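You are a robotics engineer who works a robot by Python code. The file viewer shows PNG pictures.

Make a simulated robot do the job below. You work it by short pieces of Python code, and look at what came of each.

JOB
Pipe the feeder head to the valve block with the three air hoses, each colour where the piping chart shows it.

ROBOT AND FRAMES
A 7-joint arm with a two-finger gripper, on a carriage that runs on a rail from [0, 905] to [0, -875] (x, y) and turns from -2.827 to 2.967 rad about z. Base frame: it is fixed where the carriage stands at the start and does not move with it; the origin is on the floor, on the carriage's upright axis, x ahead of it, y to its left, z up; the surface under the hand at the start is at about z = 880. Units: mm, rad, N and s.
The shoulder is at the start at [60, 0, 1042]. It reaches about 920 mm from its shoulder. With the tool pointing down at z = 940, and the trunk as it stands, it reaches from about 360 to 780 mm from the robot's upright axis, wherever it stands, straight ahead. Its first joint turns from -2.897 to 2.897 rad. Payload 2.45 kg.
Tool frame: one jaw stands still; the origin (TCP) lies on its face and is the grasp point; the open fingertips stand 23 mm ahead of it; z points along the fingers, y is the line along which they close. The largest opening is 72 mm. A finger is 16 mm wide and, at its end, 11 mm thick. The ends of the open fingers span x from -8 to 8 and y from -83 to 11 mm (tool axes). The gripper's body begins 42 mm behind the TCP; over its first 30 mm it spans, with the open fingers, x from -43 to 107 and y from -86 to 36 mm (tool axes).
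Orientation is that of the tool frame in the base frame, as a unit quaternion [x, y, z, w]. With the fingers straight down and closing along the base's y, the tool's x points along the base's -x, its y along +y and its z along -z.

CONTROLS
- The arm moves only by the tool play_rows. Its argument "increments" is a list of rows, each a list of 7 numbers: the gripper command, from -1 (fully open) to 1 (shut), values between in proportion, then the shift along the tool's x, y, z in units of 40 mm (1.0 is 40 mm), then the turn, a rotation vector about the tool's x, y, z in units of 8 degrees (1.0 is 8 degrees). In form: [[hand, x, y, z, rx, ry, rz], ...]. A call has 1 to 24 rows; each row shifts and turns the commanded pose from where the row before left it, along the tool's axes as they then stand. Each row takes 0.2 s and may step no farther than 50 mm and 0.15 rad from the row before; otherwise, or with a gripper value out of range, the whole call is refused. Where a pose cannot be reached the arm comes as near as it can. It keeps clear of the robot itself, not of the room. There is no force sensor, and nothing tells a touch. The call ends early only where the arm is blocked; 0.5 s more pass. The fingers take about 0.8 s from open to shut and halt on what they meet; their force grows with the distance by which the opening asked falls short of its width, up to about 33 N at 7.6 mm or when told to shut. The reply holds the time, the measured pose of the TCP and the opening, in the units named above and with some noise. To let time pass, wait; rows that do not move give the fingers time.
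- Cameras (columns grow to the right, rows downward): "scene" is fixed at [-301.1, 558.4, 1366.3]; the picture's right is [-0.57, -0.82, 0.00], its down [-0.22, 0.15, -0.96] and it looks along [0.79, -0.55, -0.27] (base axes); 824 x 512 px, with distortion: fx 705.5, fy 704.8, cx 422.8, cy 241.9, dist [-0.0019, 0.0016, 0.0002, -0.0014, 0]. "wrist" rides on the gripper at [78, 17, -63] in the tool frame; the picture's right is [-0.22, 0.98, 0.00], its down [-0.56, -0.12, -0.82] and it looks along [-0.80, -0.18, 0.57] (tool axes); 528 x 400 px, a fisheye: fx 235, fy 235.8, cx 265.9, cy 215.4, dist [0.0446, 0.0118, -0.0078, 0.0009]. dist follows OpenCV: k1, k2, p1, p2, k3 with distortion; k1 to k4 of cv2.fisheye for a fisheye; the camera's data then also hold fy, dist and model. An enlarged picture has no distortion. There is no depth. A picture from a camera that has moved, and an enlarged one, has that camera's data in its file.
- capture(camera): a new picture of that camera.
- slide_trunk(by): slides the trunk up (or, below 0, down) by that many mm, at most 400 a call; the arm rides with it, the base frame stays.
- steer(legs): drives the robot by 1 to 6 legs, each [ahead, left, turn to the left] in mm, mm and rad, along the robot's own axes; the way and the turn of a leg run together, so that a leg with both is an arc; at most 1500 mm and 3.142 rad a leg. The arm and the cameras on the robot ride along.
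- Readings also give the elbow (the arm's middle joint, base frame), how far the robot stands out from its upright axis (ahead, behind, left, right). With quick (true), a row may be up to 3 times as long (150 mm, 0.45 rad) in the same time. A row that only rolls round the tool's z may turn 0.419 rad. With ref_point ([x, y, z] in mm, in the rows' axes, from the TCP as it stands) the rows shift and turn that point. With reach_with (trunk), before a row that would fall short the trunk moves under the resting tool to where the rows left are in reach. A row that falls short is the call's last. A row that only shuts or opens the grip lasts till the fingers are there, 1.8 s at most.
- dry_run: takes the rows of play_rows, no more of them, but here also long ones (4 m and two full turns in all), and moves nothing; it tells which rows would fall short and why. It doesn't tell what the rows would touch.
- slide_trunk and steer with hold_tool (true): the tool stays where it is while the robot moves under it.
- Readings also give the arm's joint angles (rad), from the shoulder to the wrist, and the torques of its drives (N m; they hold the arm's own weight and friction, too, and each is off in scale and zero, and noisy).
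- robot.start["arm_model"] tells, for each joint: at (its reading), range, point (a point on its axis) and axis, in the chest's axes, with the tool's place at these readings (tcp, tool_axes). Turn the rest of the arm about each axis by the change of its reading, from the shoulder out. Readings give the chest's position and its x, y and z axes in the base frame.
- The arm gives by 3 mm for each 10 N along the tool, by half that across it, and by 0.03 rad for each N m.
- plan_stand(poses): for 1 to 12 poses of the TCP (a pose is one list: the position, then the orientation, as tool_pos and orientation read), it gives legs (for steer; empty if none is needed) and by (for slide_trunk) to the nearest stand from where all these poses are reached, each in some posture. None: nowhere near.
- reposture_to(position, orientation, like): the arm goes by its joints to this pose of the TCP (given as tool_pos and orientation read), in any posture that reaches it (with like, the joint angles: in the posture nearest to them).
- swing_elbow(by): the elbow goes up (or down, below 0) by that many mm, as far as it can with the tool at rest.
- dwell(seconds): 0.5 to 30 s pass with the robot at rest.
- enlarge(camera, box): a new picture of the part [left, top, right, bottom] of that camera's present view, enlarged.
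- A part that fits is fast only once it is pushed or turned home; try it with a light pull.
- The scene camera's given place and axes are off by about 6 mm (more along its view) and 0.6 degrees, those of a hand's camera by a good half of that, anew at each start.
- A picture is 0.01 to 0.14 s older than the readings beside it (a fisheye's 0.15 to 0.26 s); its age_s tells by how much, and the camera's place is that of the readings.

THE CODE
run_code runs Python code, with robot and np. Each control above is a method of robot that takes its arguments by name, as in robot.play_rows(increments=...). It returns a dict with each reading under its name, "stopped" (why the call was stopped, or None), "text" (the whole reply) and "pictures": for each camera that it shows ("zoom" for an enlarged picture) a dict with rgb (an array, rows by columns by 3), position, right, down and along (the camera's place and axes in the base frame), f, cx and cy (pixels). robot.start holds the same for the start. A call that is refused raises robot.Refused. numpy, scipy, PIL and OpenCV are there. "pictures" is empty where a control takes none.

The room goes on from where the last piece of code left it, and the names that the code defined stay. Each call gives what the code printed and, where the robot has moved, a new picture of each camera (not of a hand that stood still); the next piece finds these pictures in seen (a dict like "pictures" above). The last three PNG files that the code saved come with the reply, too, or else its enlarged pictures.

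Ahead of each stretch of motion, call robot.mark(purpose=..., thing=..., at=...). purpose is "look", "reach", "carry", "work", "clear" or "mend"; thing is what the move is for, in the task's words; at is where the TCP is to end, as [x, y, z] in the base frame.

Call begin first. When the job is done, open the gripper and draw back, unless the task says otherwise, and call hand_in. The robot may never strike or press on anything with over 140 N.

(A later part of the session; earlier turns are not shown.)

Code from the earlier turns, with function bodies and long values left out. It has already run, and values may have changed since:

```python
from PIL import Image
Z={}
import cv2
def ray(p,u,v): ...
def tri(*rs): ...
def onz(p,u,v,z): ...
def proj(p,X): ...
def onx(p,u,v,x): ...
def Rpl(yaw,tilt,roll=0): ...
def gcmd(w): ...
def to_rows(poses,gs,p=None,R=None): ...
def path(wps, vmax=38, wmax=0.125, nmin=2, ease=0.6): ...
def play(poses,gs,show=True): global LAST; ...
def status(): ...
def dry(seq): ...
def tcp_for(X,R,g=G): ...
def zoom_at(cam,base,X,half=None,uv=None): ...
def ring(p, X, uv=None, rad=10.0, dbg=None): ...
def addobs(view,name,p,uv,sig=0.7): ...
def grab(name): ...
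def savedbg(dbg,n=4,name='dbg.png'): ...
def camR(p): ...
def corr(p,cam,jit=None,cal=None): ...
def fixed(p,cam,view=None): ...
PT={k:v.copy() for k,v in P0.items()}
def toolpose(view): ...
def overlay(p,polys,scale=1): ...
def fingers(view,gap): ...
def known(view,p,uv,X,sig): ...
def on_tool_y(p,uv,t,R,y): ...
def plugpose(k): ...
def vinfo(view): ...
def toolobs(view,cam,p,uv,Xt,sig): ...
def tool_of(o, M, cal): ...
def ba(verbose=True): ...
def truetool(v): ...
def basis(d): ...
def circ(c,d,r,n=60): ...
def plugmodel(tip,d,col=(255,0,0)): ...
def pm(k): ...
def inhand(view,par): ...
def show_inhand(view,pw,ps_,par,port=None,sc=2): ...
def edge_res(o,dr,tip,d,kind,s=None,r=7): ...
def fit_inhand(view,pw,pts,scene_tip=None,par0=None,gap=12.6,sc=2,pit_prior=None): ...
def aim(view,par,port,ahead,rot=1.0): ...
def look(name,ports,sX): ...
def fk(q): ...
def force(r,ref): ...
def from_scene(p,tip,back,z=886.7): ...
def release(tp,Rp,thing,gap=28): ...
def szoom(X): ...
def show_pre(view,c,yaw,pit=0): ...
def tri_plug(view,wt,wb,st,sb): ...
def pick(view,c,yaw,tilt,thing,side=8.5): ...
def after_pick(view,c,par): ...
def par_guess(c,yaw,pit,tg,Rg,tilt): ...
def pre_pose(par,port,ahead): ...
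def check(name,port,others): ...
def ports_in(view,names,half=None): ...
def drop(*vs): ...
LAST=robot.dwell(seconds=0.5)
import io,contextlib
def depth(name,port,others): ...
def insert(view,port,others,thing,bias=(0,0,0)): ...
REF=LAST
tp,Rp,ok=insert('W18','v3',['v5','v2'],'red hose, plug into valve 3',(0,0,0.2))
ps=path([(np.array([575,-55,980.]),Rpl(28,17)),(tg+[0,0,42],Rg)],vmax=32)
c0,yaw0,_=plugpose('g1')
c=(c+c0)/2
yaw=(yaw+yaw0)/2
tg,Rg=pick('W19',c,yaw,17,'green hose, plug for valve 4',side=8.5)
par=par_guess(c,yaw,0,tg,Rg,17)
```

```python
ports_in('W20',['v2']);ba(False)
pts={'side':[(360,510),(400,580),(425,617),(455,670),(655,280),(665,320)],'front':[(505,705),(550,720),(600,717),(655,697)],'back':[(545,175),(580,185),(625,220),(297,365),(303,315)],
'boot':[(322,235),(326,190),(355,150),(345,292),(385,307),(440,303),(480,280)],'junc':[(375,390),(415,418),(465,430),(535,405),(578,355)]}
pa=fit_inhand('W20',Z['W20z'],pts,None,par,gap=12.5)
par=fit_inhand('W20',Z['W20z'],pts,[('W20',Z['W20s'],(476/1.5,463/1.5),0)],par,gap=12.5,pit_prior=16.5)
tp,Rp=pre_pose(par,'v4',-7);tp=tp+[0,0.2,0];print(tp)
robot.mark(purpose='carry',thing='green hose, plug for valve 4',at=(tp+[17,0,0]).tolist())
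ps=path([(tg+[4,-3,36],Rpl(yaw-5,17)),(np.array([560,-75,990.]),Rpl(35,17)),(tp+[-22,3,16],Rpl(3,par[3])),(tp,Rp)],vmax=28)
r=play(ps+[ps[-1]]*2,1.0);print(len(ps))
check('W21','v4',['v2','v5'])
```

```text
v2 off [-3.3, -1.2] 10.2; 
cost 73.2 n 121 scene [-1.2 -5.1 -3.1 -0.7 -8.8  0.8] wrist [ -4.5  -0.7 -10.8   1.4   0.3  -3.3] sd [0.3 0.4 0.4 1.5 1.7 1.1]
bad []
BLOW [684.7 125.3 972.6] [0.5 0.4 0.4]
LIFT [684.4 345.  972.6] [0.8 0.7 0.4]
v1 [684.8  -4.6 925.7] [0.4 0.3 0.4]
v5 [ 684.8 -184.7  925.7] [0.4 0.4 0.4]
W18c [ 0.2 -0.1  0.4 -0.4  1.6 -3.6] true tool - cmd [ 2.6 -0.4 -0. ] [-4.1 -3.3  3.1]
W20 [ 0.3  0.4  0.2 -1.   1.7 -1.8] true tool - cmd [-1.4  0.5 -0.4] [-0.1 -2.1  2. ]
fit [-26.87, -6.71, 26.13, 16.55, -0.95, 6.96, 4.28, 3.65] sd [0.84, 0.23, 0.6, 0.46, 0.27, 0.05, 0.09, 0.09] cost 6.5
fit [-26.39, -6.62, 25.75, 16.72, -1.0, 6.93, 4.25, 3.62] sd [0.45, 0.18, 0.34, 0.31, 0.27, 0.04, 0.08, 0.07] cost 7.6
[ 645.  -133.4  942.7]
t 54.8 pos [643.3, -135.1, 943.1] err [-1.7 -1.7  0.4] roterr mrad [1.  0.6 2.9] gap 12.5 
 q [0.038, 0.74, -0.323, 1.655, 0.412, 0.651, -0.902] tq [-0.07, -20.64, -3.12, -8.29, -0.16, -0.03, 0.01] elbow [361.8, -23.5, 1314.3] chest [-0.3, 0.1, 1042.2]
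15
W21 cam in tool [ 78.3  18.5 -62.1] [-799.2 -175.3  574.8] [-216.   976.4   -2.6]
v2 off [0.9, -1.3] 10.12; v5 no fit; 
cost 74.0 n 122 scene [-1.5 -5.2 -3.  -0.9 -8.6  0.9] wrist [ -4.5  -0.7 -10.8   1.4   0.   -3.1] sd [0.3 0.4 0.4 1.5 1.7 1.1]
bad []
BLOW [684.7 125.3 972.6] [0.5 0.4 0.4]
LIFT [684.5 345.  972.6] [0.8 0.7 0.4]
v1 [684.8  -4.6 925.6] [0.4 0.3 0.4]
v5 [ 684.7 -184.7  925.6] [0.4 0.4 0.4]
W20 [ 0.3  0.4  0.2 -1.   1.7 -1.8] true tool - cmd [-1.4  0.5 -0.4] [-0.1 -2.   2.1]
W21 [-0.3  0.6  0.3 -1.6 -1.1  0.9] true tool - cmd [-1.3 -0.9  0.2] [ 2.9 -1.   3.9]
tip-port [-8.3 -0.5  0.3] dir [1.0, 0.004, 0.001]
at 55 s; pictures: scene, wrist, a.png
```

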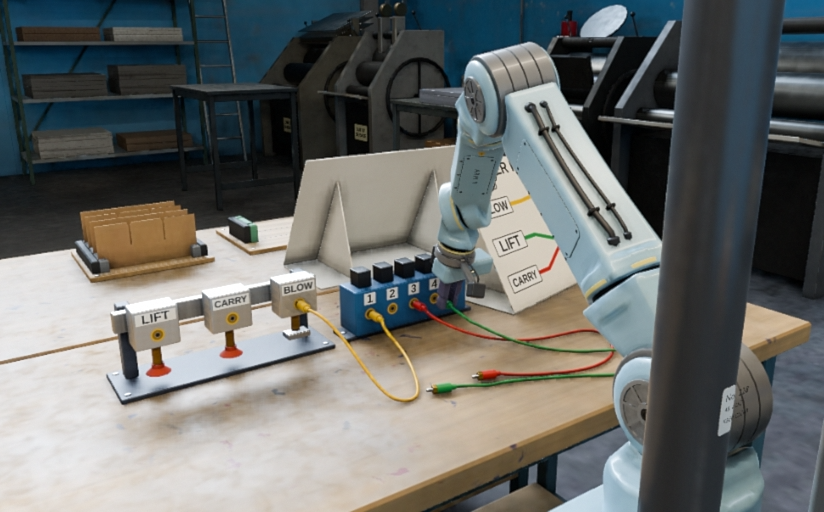

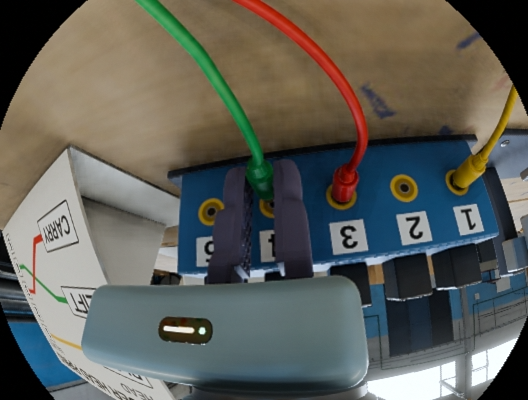

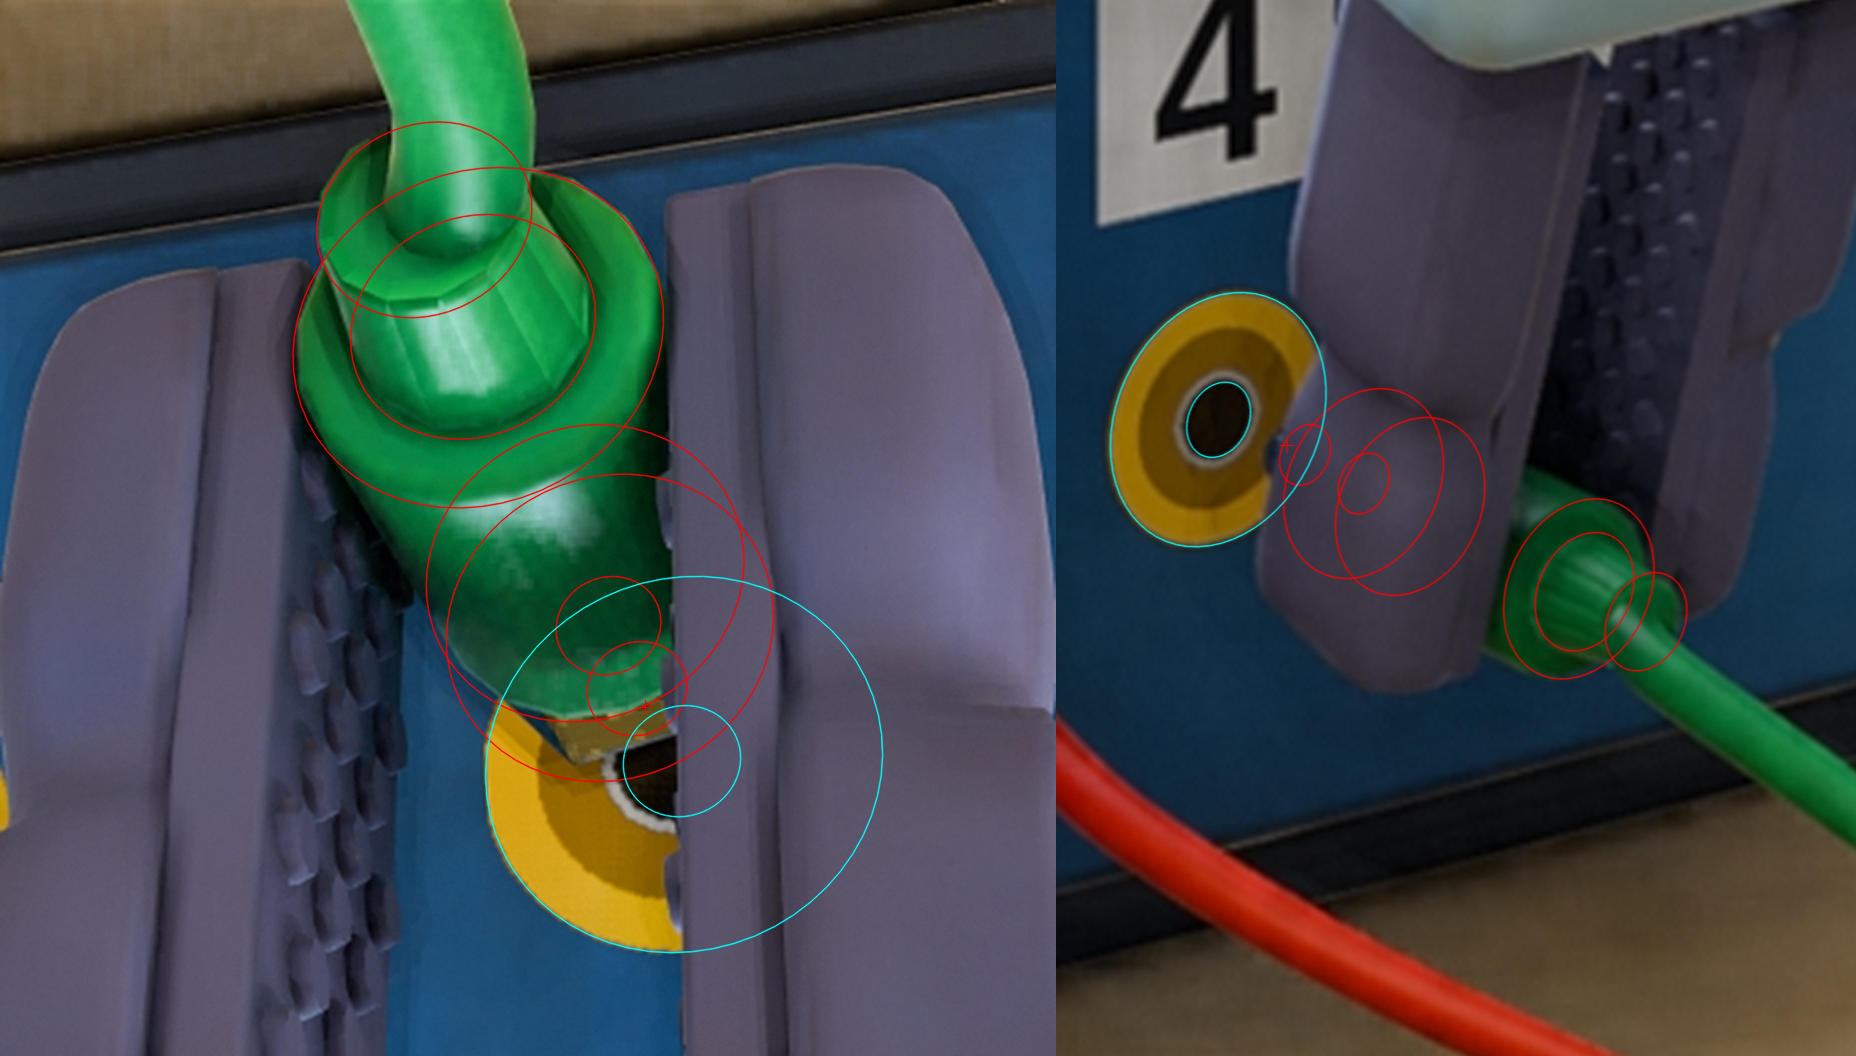

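```python
REF=LAST
tp,Rp,ok=insert('W21','v4',['v5','v2'],'green hose, plug into valve 4',(-0.5,-0.2,0.3));print(ok)
Z['s21']=robot.enlarge(camera='scene',box=[410,330,548,416])['pictures']['zoom'];Image.fromarray(cv2.resize(Z['s21']['rgb'],None,fx=1.5,fy=1.5,interpolation=cv2.INTER_CUBIC)).save('b.png')
Image.fromarray(robot.enlarge(camera='scene',box=[440,290,660,426])['pictures']['zoom']['rgb']).save('c.png')
```

```text
>> W21a tip-port [ 4.6 -0.4  0.1] force [10.2 -1.6  1. ] gap 12.5 v5 off [1.3, 1.0] 9.99; v2 off [0.4, 1.6] 9.98; 
>> W21b tip-port [10.2 -0.4 -0. ] force [26.3 -2.1  2. ] gap 12.5 v5 off [-0.8, -0.8] 10.11; v2 off [0.1, -0.8] 10.08; 
>> W21c tip-port [10.3 -0.5  0.1] force [-0.7  0.7  3. ] gap 12.5 v5 off [-0.5, 0.7] 10.07; v2 off [-0.5, 0.2] 10.09; 
True
at 58 s; pictures: scene, wrist, a.png, b.png, c.png
```

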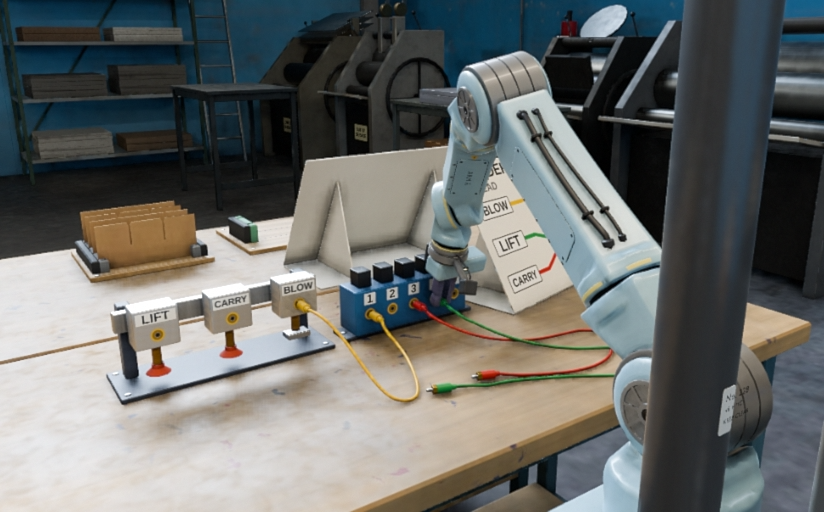

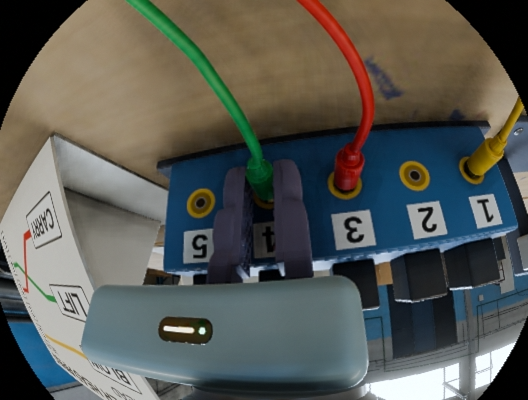

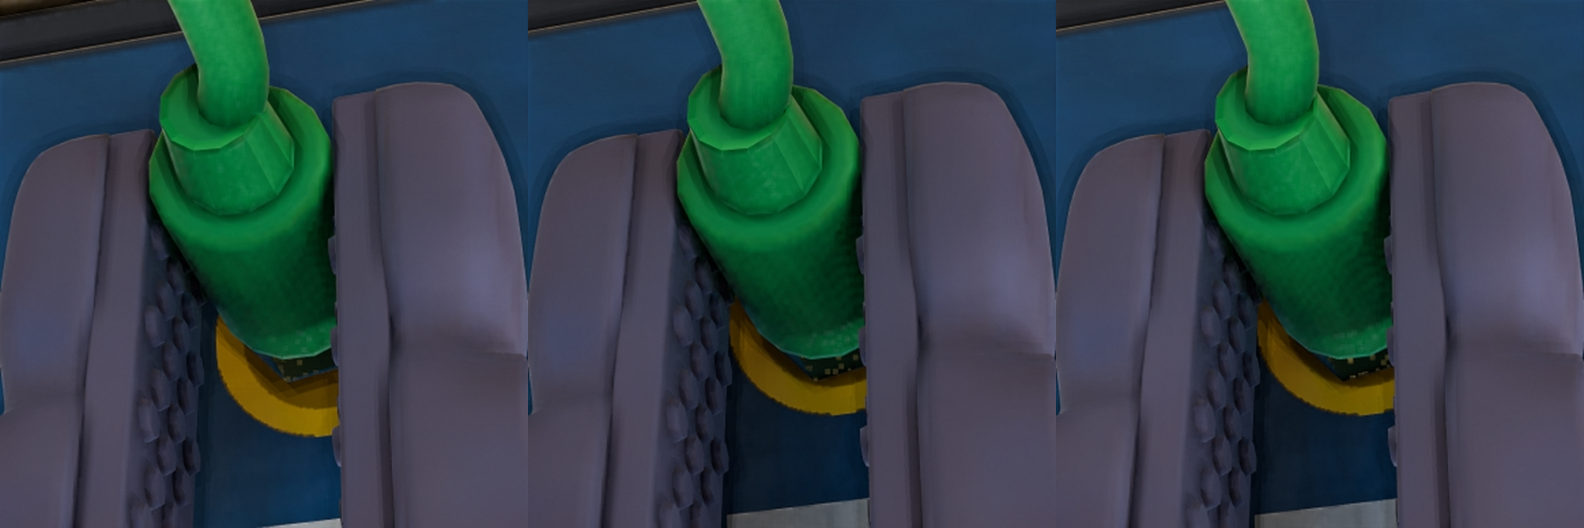

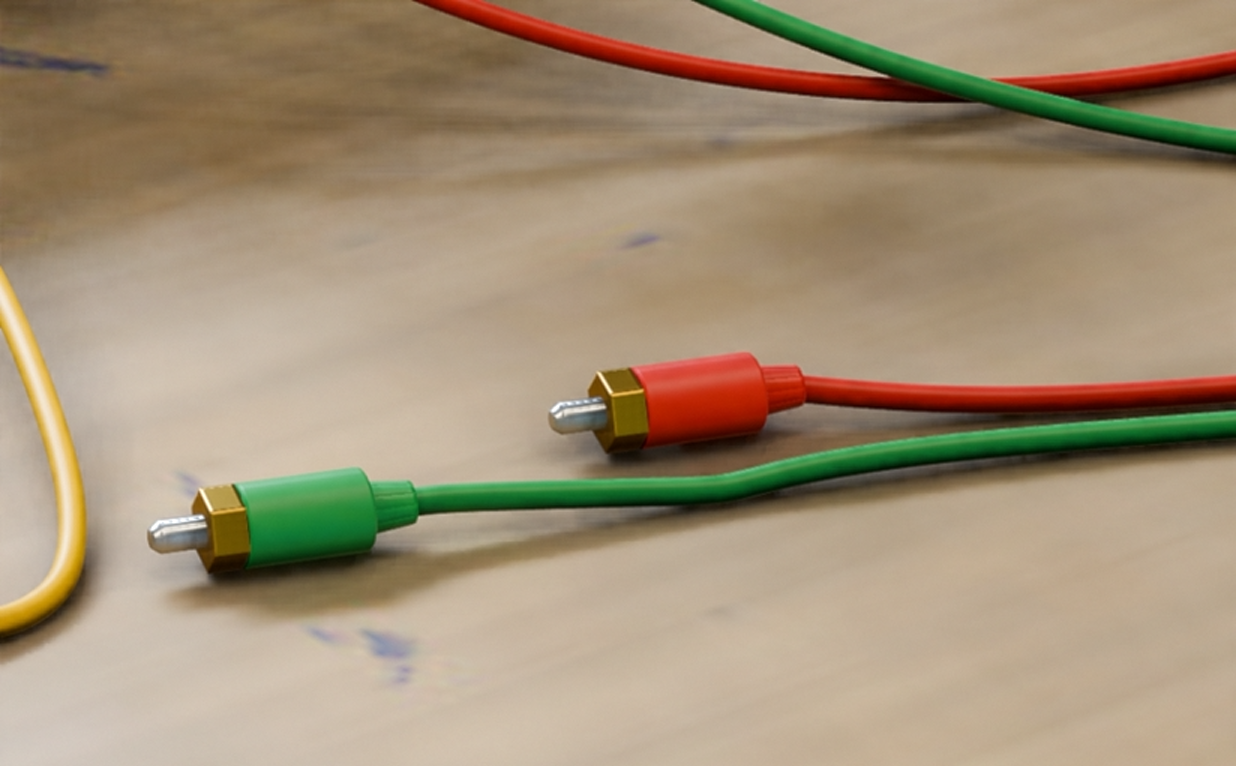

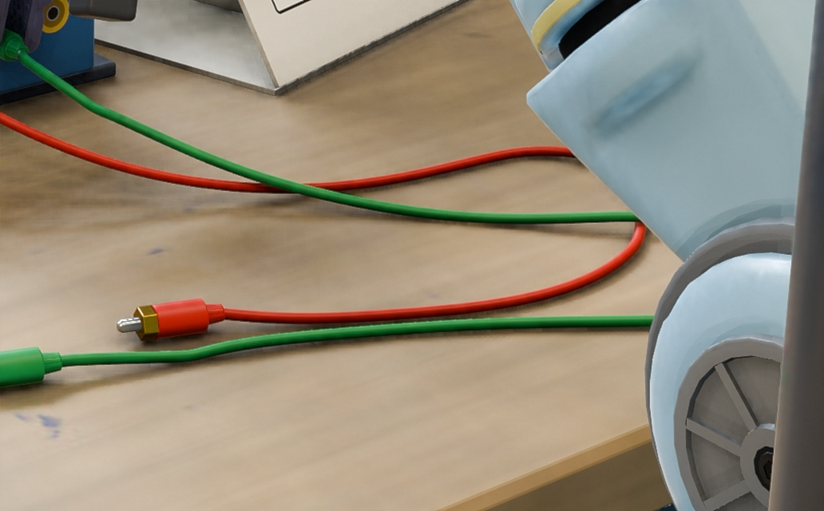

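```python
play([(tp+[7,0,0],Rp)],1.0,show=False)
ok=depth('W21d','v4',['v5','v2'])>9.5
if ok:
    c,yaw=from_scene(Z['s21'],(552/1.5,418/1.5),(803/1.5,386/1.5),886.8);print(c,yaw)
    Rg=Rpl(yaw,11);tg=tcp_for(c,Rg,[0,-9,18.5])
    home=release(tp+[-.3,0,0],Rp,'green hose, plug in valve 4',gap=27)
    robot.mark(purpose='reach',thing='red hose, plug for CARRY',at=tg.tolist())
    ps=path([(np.array([560,-112,980.]),Rpl(28,15)),(tg+[0,0,42],Rg)],vmax=32)
    r=play(ps+[ps[-1]]*2,gcmd(27));print(len(ps))
    grab('W22');ports_in('W22',['v2','v5']);ba(False)
    show_pre('W22',c,yaw)
```

```text
>> W21d tip-port [10.1 -0.4  0.2] force [-7.6  1.4  4.7] gap 12.5 v5 off [-1.1, -0.5] 10.18; v2 off [0.8, -1.1] 10.2; 
tip [458.5 -48.2 886.8] back [443.4 -91.  886.8] len 45.4
[449.5 -73.6 886.8] 70.59194110261511
t 62.6 pos [440.1, -75.6, 949.1] err [ 0.2 -1.7  2.1] roterr mrad [-4.  -2.2 -2.9] gap 26.4 
 q [0.358, 0.421, 0.091, 2.246, 0.188, 0.56, -1.943] tq [-0.64, -14.2, -0.59, -5.49, -0.05, 0.02, 0.09] elbow [250.1, -69.0, 1398.5] chest [-0.8, 0.1, 1042.8]
12
W22 cam in tool [ 77.2  18.4 -60.5] [-800.8 -177.7  572.1] [-218.3  975.9   -2.5]
v2 off [-2.5, -0.7] 10.1; v5 no fit; 
cost 81.6 n 131 scene [-1.7 -5.2 -2.9 -0.9 -8.4  0.9] wrist [ -4.5  -0.7 -10.7   1.3  -0.1  -3. ] sd [0.3 0.4 0.4 1.5 1.6 1. ]
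bad []
BLOW [684.8 125.2 972.6] [0.5 0.4 0.4]
LIFT [684.6 344.9 972.6] [0.8 0.7 0.4]
v1 [684.8  -4.7 925.6] [0.4 0.3 0.4]
v5 [ 684.7 -184.7  925.6] [0.4 0.3 0.4]
W21d [ 0.4  0.3  1.6 -0.8  0.4  1.8] true tool - cmd [ 2.2 -0.8 -0.1] [-1.4 -7.1 -3.9]
W22 [ 0.4  0.2  0.3 -0.8  3.  -1.1] true tool - cmd [-0.7  0.6  0.5] [ 0.6 -2.  -0. ]
at 63 s; pictures: scene, wrist, a.png, b.png
```

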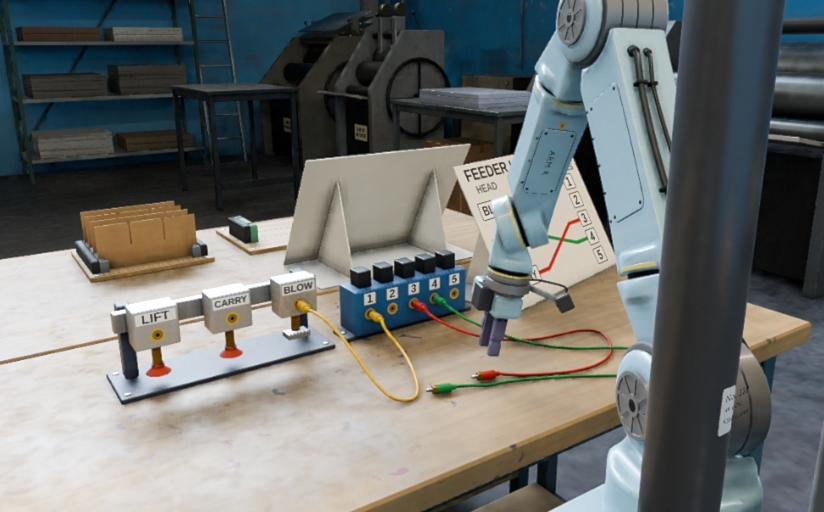

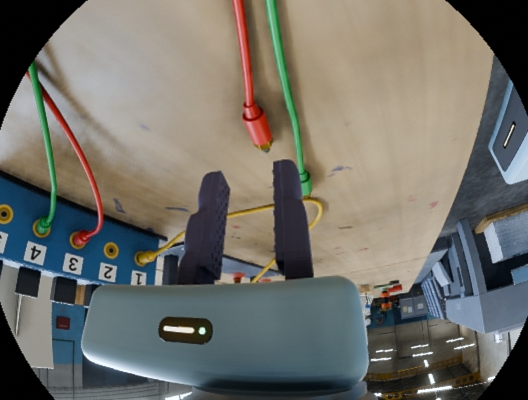

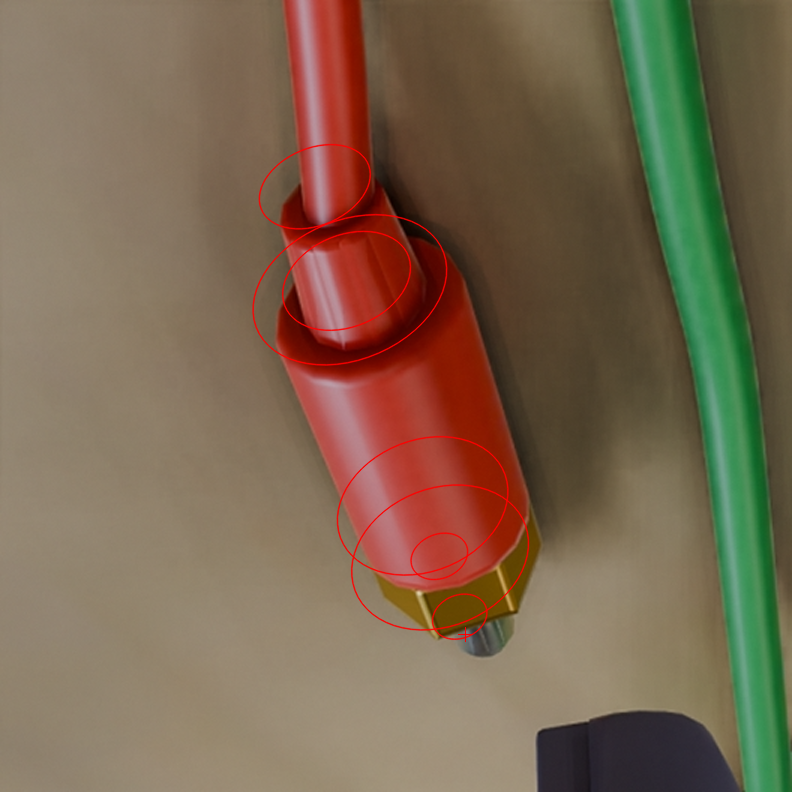

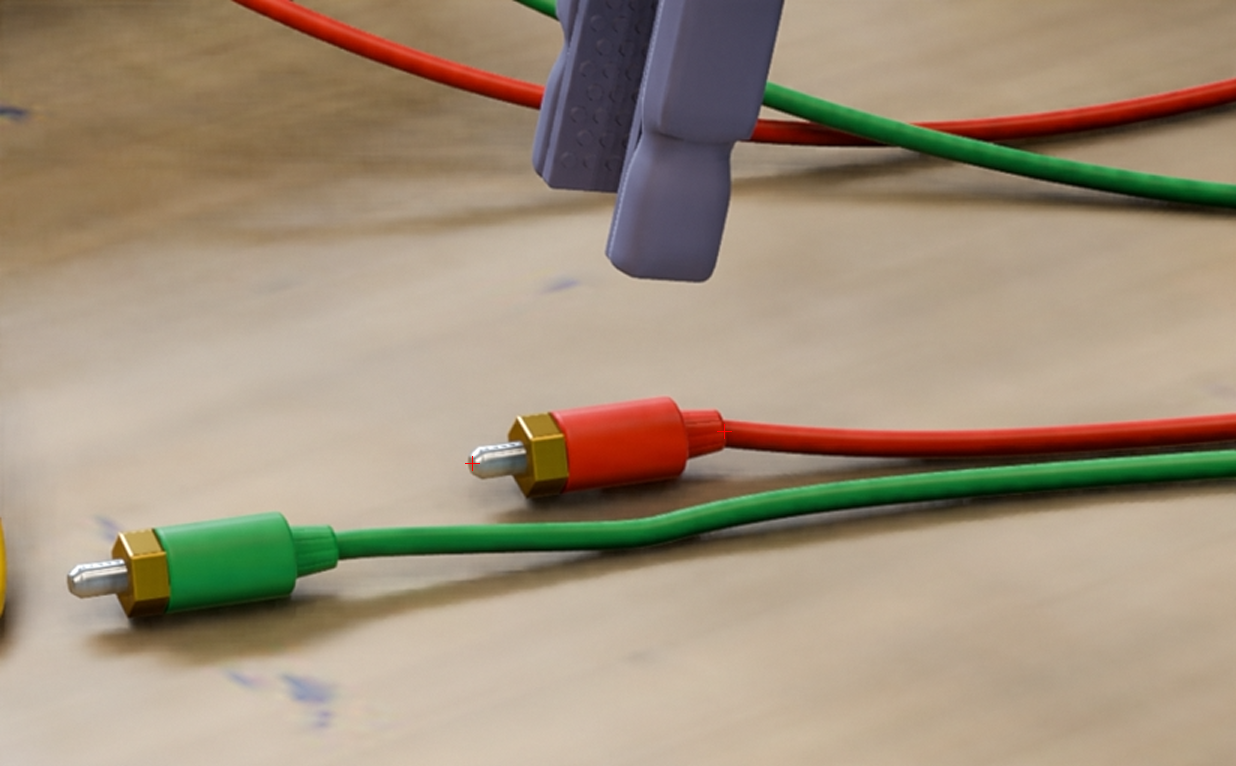

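```python
c,yaw,pit=tri_plug('W22',(486,648),(335,211),(472,463),(722,430))
pw=fixed(Z['W22z'],'wrist','W22');Rg=Rpl(yaw,0)
for uv in [(655,20),(675,150),(700,260),(722,360),(740,500)]:
    print(Rg.inv().apply(onz(pw,uv[0]/1.5,uv[1]/1.5,883)-c))
```

```text
[457.  -46.9 887.9] [0.2 0.2]
[442.5 -89.8 887.9] [0.3 0.3]
(array([448.4, -72.3, 887.9]), np.float64(71.2503633814418), np.float64(0.024828979604106582)) len 45.3
[22.4 22.1  4.9]
[13.  22.1  4.9]
[ 3.9 22.7  4.9]
[-5.5 23.3  4.9]
[-20.5  23.1   4.9]
at 63 s; pictures: none, as the robot has not moved
```

```python
c[2]=887.2
tg,Rg=pick('W22',c,yaw,11,'red hose, plug for CARRY',side=8.0)
par=par_guess(c,yaw,0,tg,Rg,11);par[1]=-6;par[2]-=1;print(par)
after_pick('W23',c,par)
```

```text
grasp [439.7 -73.  904.9]
t 64.5 pos [440.4, -73.8, 906.1] err [ 0.7 -0.8  1.2] roterr mrad [-1.3 -1.4  3.1] gap 12.3 
 q [0.389, 0.525, 0.131, 2.265, 0.244, 0.424, -1.96] tq [-0.6, -15.31, -0.29, -5.0, -0.12, 0.13, 0.08] elbow [282.3, -88.5, 1375.0] chest [-0.8, 0.1, 1042.8]
[-26.5  -6.   22.2  11.    0.4]
W23 cam in tool [ 78.   18.  -62.1] [-799.1 -177.5  574.4] [-217.7  976.1   -1.3]
at 65 s; pictures: scene, wrist, a.png, b.png
```

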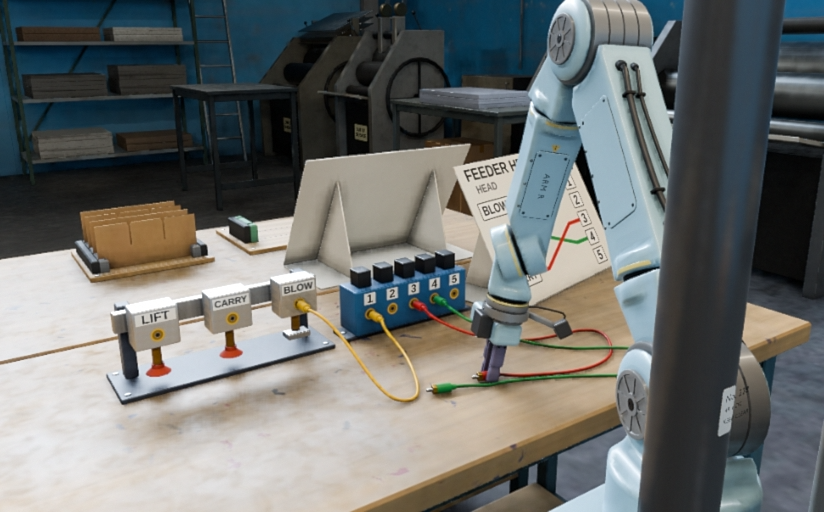

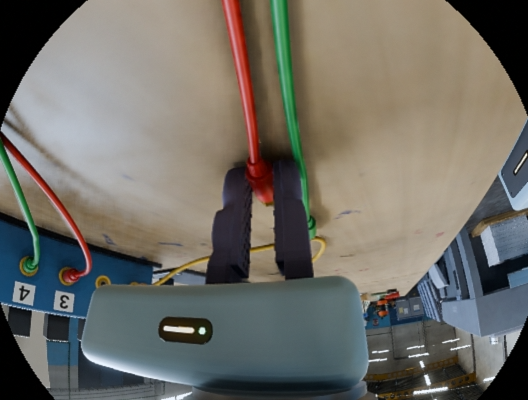

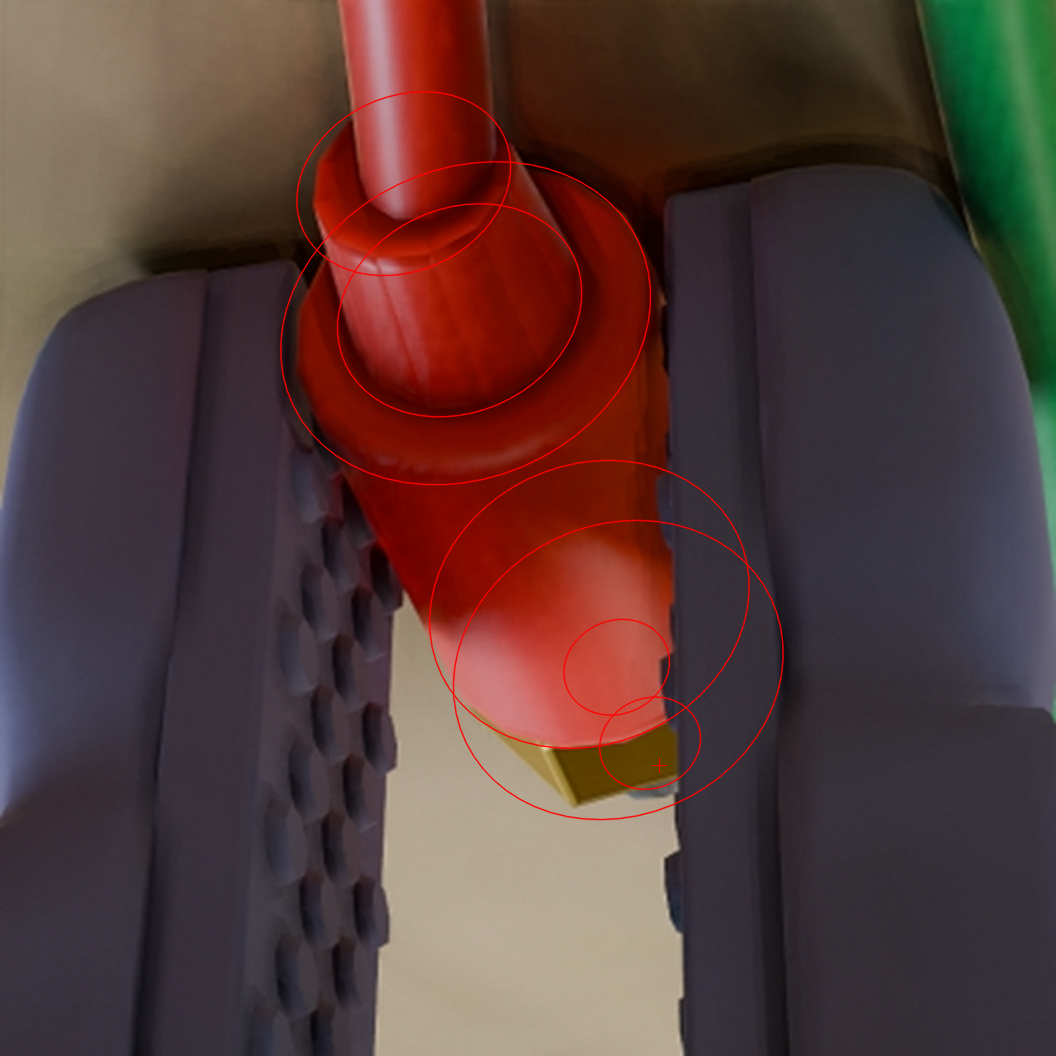

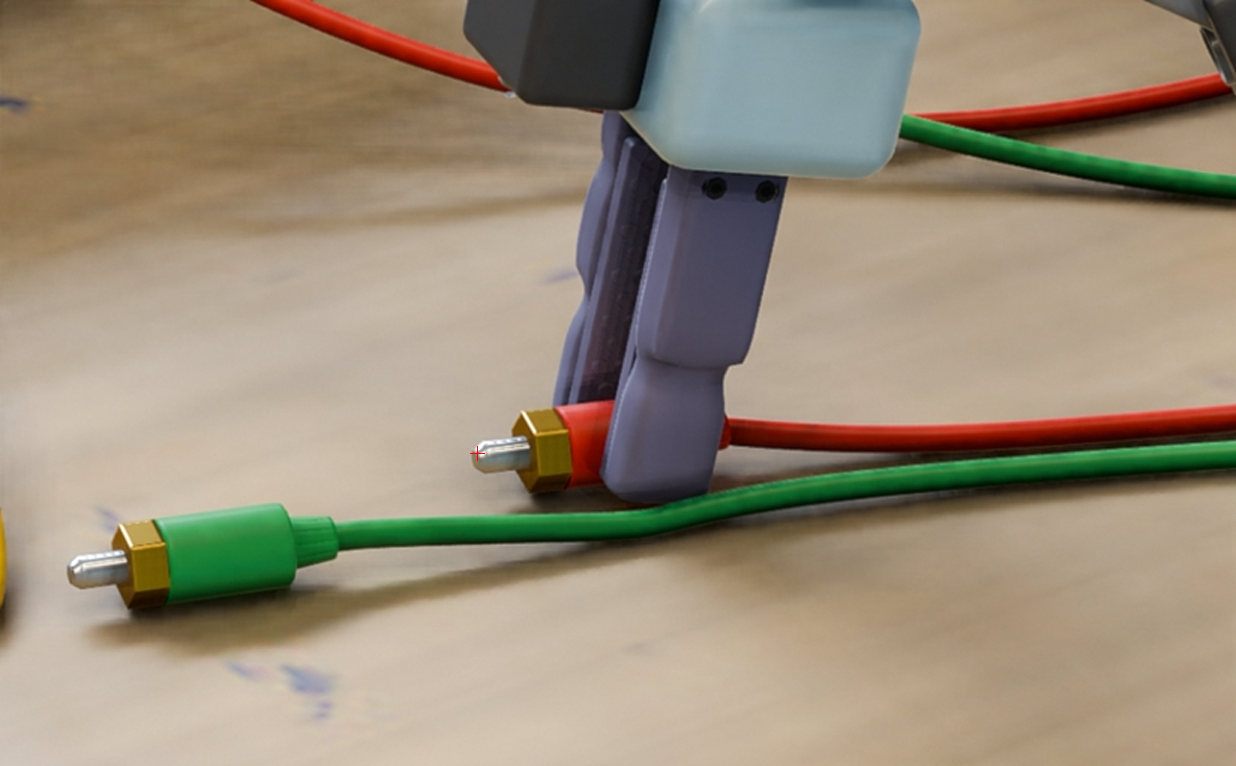

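```python
pts={'side':[(315,420),(360,505),(405,590),(445,665),(652,275),(662,310)],'front':[(480,720),(540,746),(600,745),(660,721)],'back':[(555,172),(600,190),(635,235),(298,350),(303,300)],
'boot':[(314,200),(322,160),(325,235),(370,254),(430,254),(480,230),(508,180)],'junc':[(365,368),(410,405),(465,410),(530,385),(570,340)]}
pa=fit_inhand('W23',Z['W23z'],pts,None,par,gap=12.3)
par=fit_inhand('W23',Z['W23z'],pts,[('W23',Z['W23s'],(475/1.5,457/1.5),0)],par,gap=12.3,pit_prior=10.5)
tp,Rp=pre_pose(par,'CARRY',-7);tp=tp+[0,1.0,0];print(tp)
robot.mark(purpose='carry',thing='red hose, plug for CARRY',at=(tp+[17,0,0]).tolist())
ps=path([(tg+[10,4,36],Rpl(yaw-3,11)),(np.array([525,40,1000.]),Rpl(58,11)),(np.array([582,185,1005.]),Rpl(28,11)),(tp+[-24,-2,2],Rpl(2,par[3])),(tp,Rp)],vmax=28)
r=play(ps+[ps[-1]]*2,1.0);print(len(ps))
check('W24','CARRY',['LIFT','v2'])
```

```text
fit [-28.37, -6.34, 23.28, 9.95, 0.06, 6.94, 4.47, 3.58] sd [0.76, 0.23, 0.54, 0.51, 0.28, 0.05, 0.09, 0.08] cost 6.9
fit [-27.48, -6.15, 22.68, 10.43, -0.0, 6.9, 4.4, 3.53] sd [0.55, 0.2, 0.41, 0.41, 0.28, 0.06, 0.09, 0.07] cost 8.3
[646.6 242.2 989.9]
t 68.8 pos [647.5, 240.8, 991.1] err [ 0.9 -1.4  1.2] roterr mrad [-0.2  1.9  1.9] gap 12.3 
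 q [-0.674, 0.81, -0.469, 1.363, 0.077, 1.026, -0.117] tq [-0.81, -22.58, -4.23, -8.34, -0.23, -0.07, 0.08] elbow [320.1, 183.7, 1297.0] chest [-0.9, -0.0, 1042.4]
19
W24 cam in tool [ 80.1  18.  -61.9] [-800.5 -180.8  571.5] [-219.2  975.7    1.4]
LIFT off [1.0, 0.4] 10.03; v2 no fit; 
cost 81.8 n 132 scene [-1.8 -5.3 -3.2 -0.9 -8.4  0.9] wrist [ -4.5  -0.7 -10.7   1.3  -0.2  -3. ] sd [0.3 0.4 0.4 1.5 1.5 1. ]
bad []
BLOW [684.8 125.3 972.6] [0.5 0.4 0.4]
LIFT [684.7 345.  972.6] [0.8 0.6 0.4]
v1 [684.9  -4.6 925.6] [0.4 0.3 0.4]
v5 [ 684.7 -184.7  925.6] [0.4 0.3 0.4]
W23 [-0. -0. -0.  0.  0. -0.] true tool - cmd [ 0.2 -0.5  0.5] [-0.7 -0.7  3.4]
W24 [-0.2 -0.2  0.2  0.5 -1.  -0.5] true tool - cmd [-0.8 -1.6 -0.1] [-3.1 -0.7 -0.6]
tip-port [-7.9 -0.7 -0.1] dir [1.0, -0.001, 0.001]
at 69 s; pictures: scene, wrist, a.png
```

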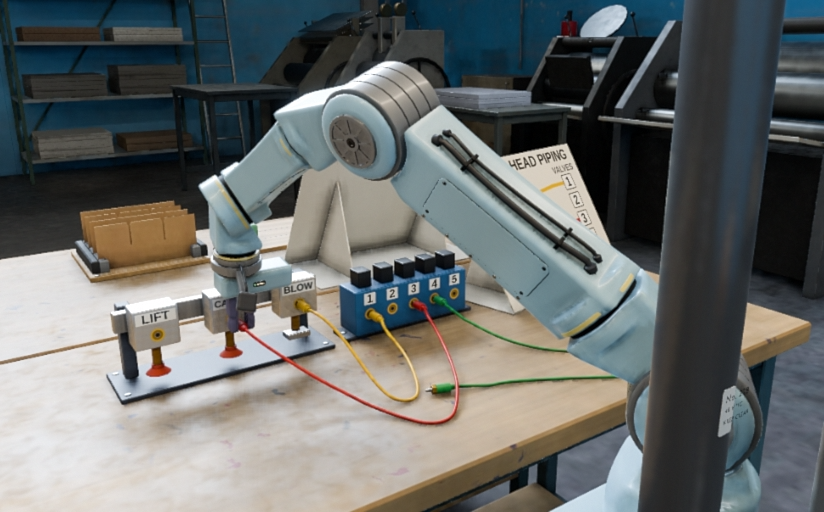

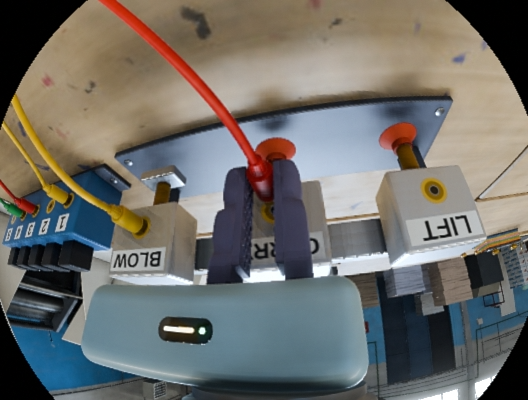

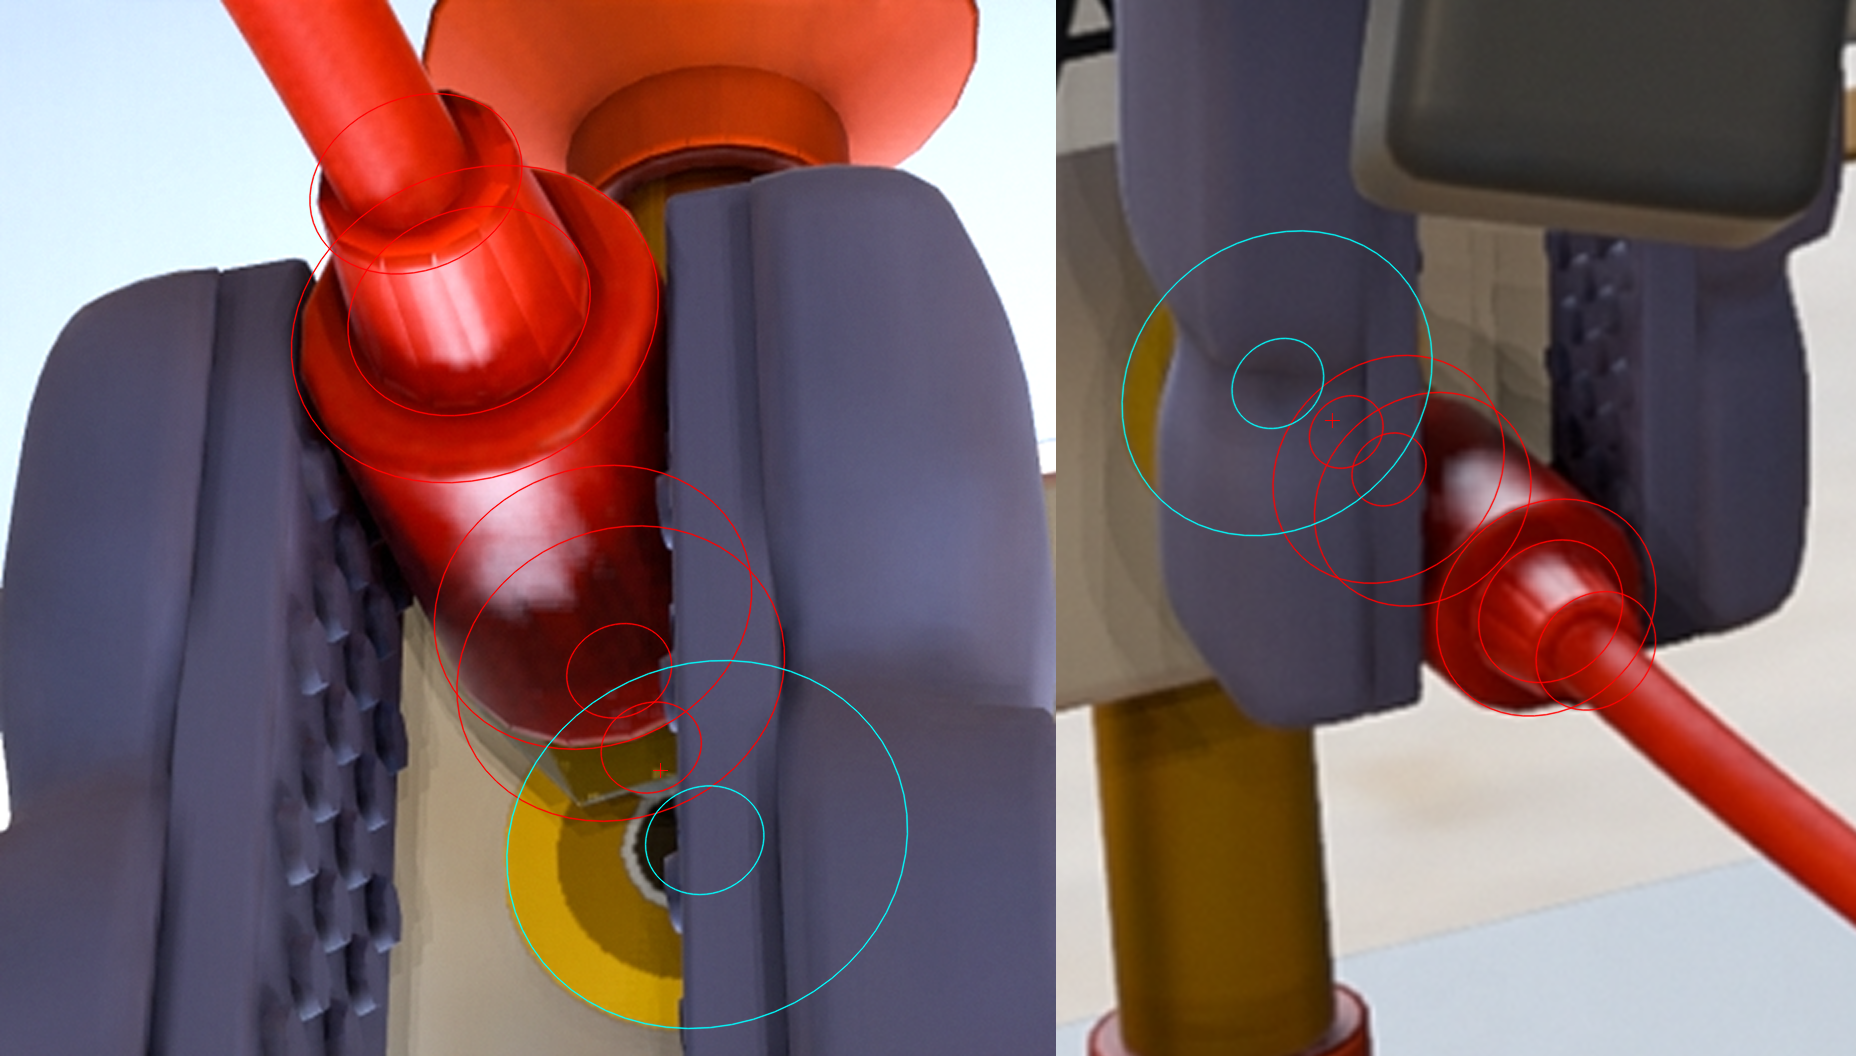

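```python
def insert(view,port,others,thing,bias=(0,0,0)):
    tp,Rp=aim(view,par,port,0,0.0);tp=tp+bias
    robot.mark(purpose='work',thing=thing,at=(tp+[10,0,0]).tolist())
    play([(tp+[x,0,0],Rp) for x in (-3.5,-0.5,2,5,8,8)],1.0,show=False)
    if depth(view+'a',port,others)<2.8: print('did not enter');return tp,Rp,False
    play([(tp+[x,0,0],Rp) for x in (12,16,19.5,19.5)],1.0,show=False)
    if depth(view+'b',port,others)<9.3: print('not home');return tp,Rp,False
    play([(tp+[x,0,0],Rp) for x in (14,10,8)],1.0,show=False)
    ok=depth(view+'c',port,others)>9.3
    Image.fromarray(np.hstack([Z[view+k+'z']['rgb'] for k in 'abc'])).save('a.png');return tp,Rp,ok
REF=LAST
tp,Rp,ok=insert('W24','CARRY',['LIFT'],'red hose, plug into CARRY',(-0.3,-0.3,0.2));print(ok)
Z['s24']=robot.enlarge(camera='scene',box=[375,345,513,431])['pictures']['zoom'];Image.fromarray(cv2.resize(Z['s24']['rgb'],None,fx=1.5,fy=1.5,interpolation=cv2.INTER_CUBIC)).save('b.png')
```

```text
>> W24a tip-port [5.1 0.7 0.1] force [9.3 0.8 0.8] gap 12.3 LIFT off [-0.6, 0.9] 9.83; 
>> W24b tip-port [10.8  0.5 -0.1] force [23.9  3.3  1.1] gap 13.1 LIFT off [2.4, 1.6] 10.02; 
>> W24c tip-port [10.5 -0.5  0.6] force [-6.5 -1.1  1.8] gap 12.2 LIFT off [0.1, 1.0] 10.07; 
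True
at 72 s; pictures: scene, wrist, a.png, b.png
```

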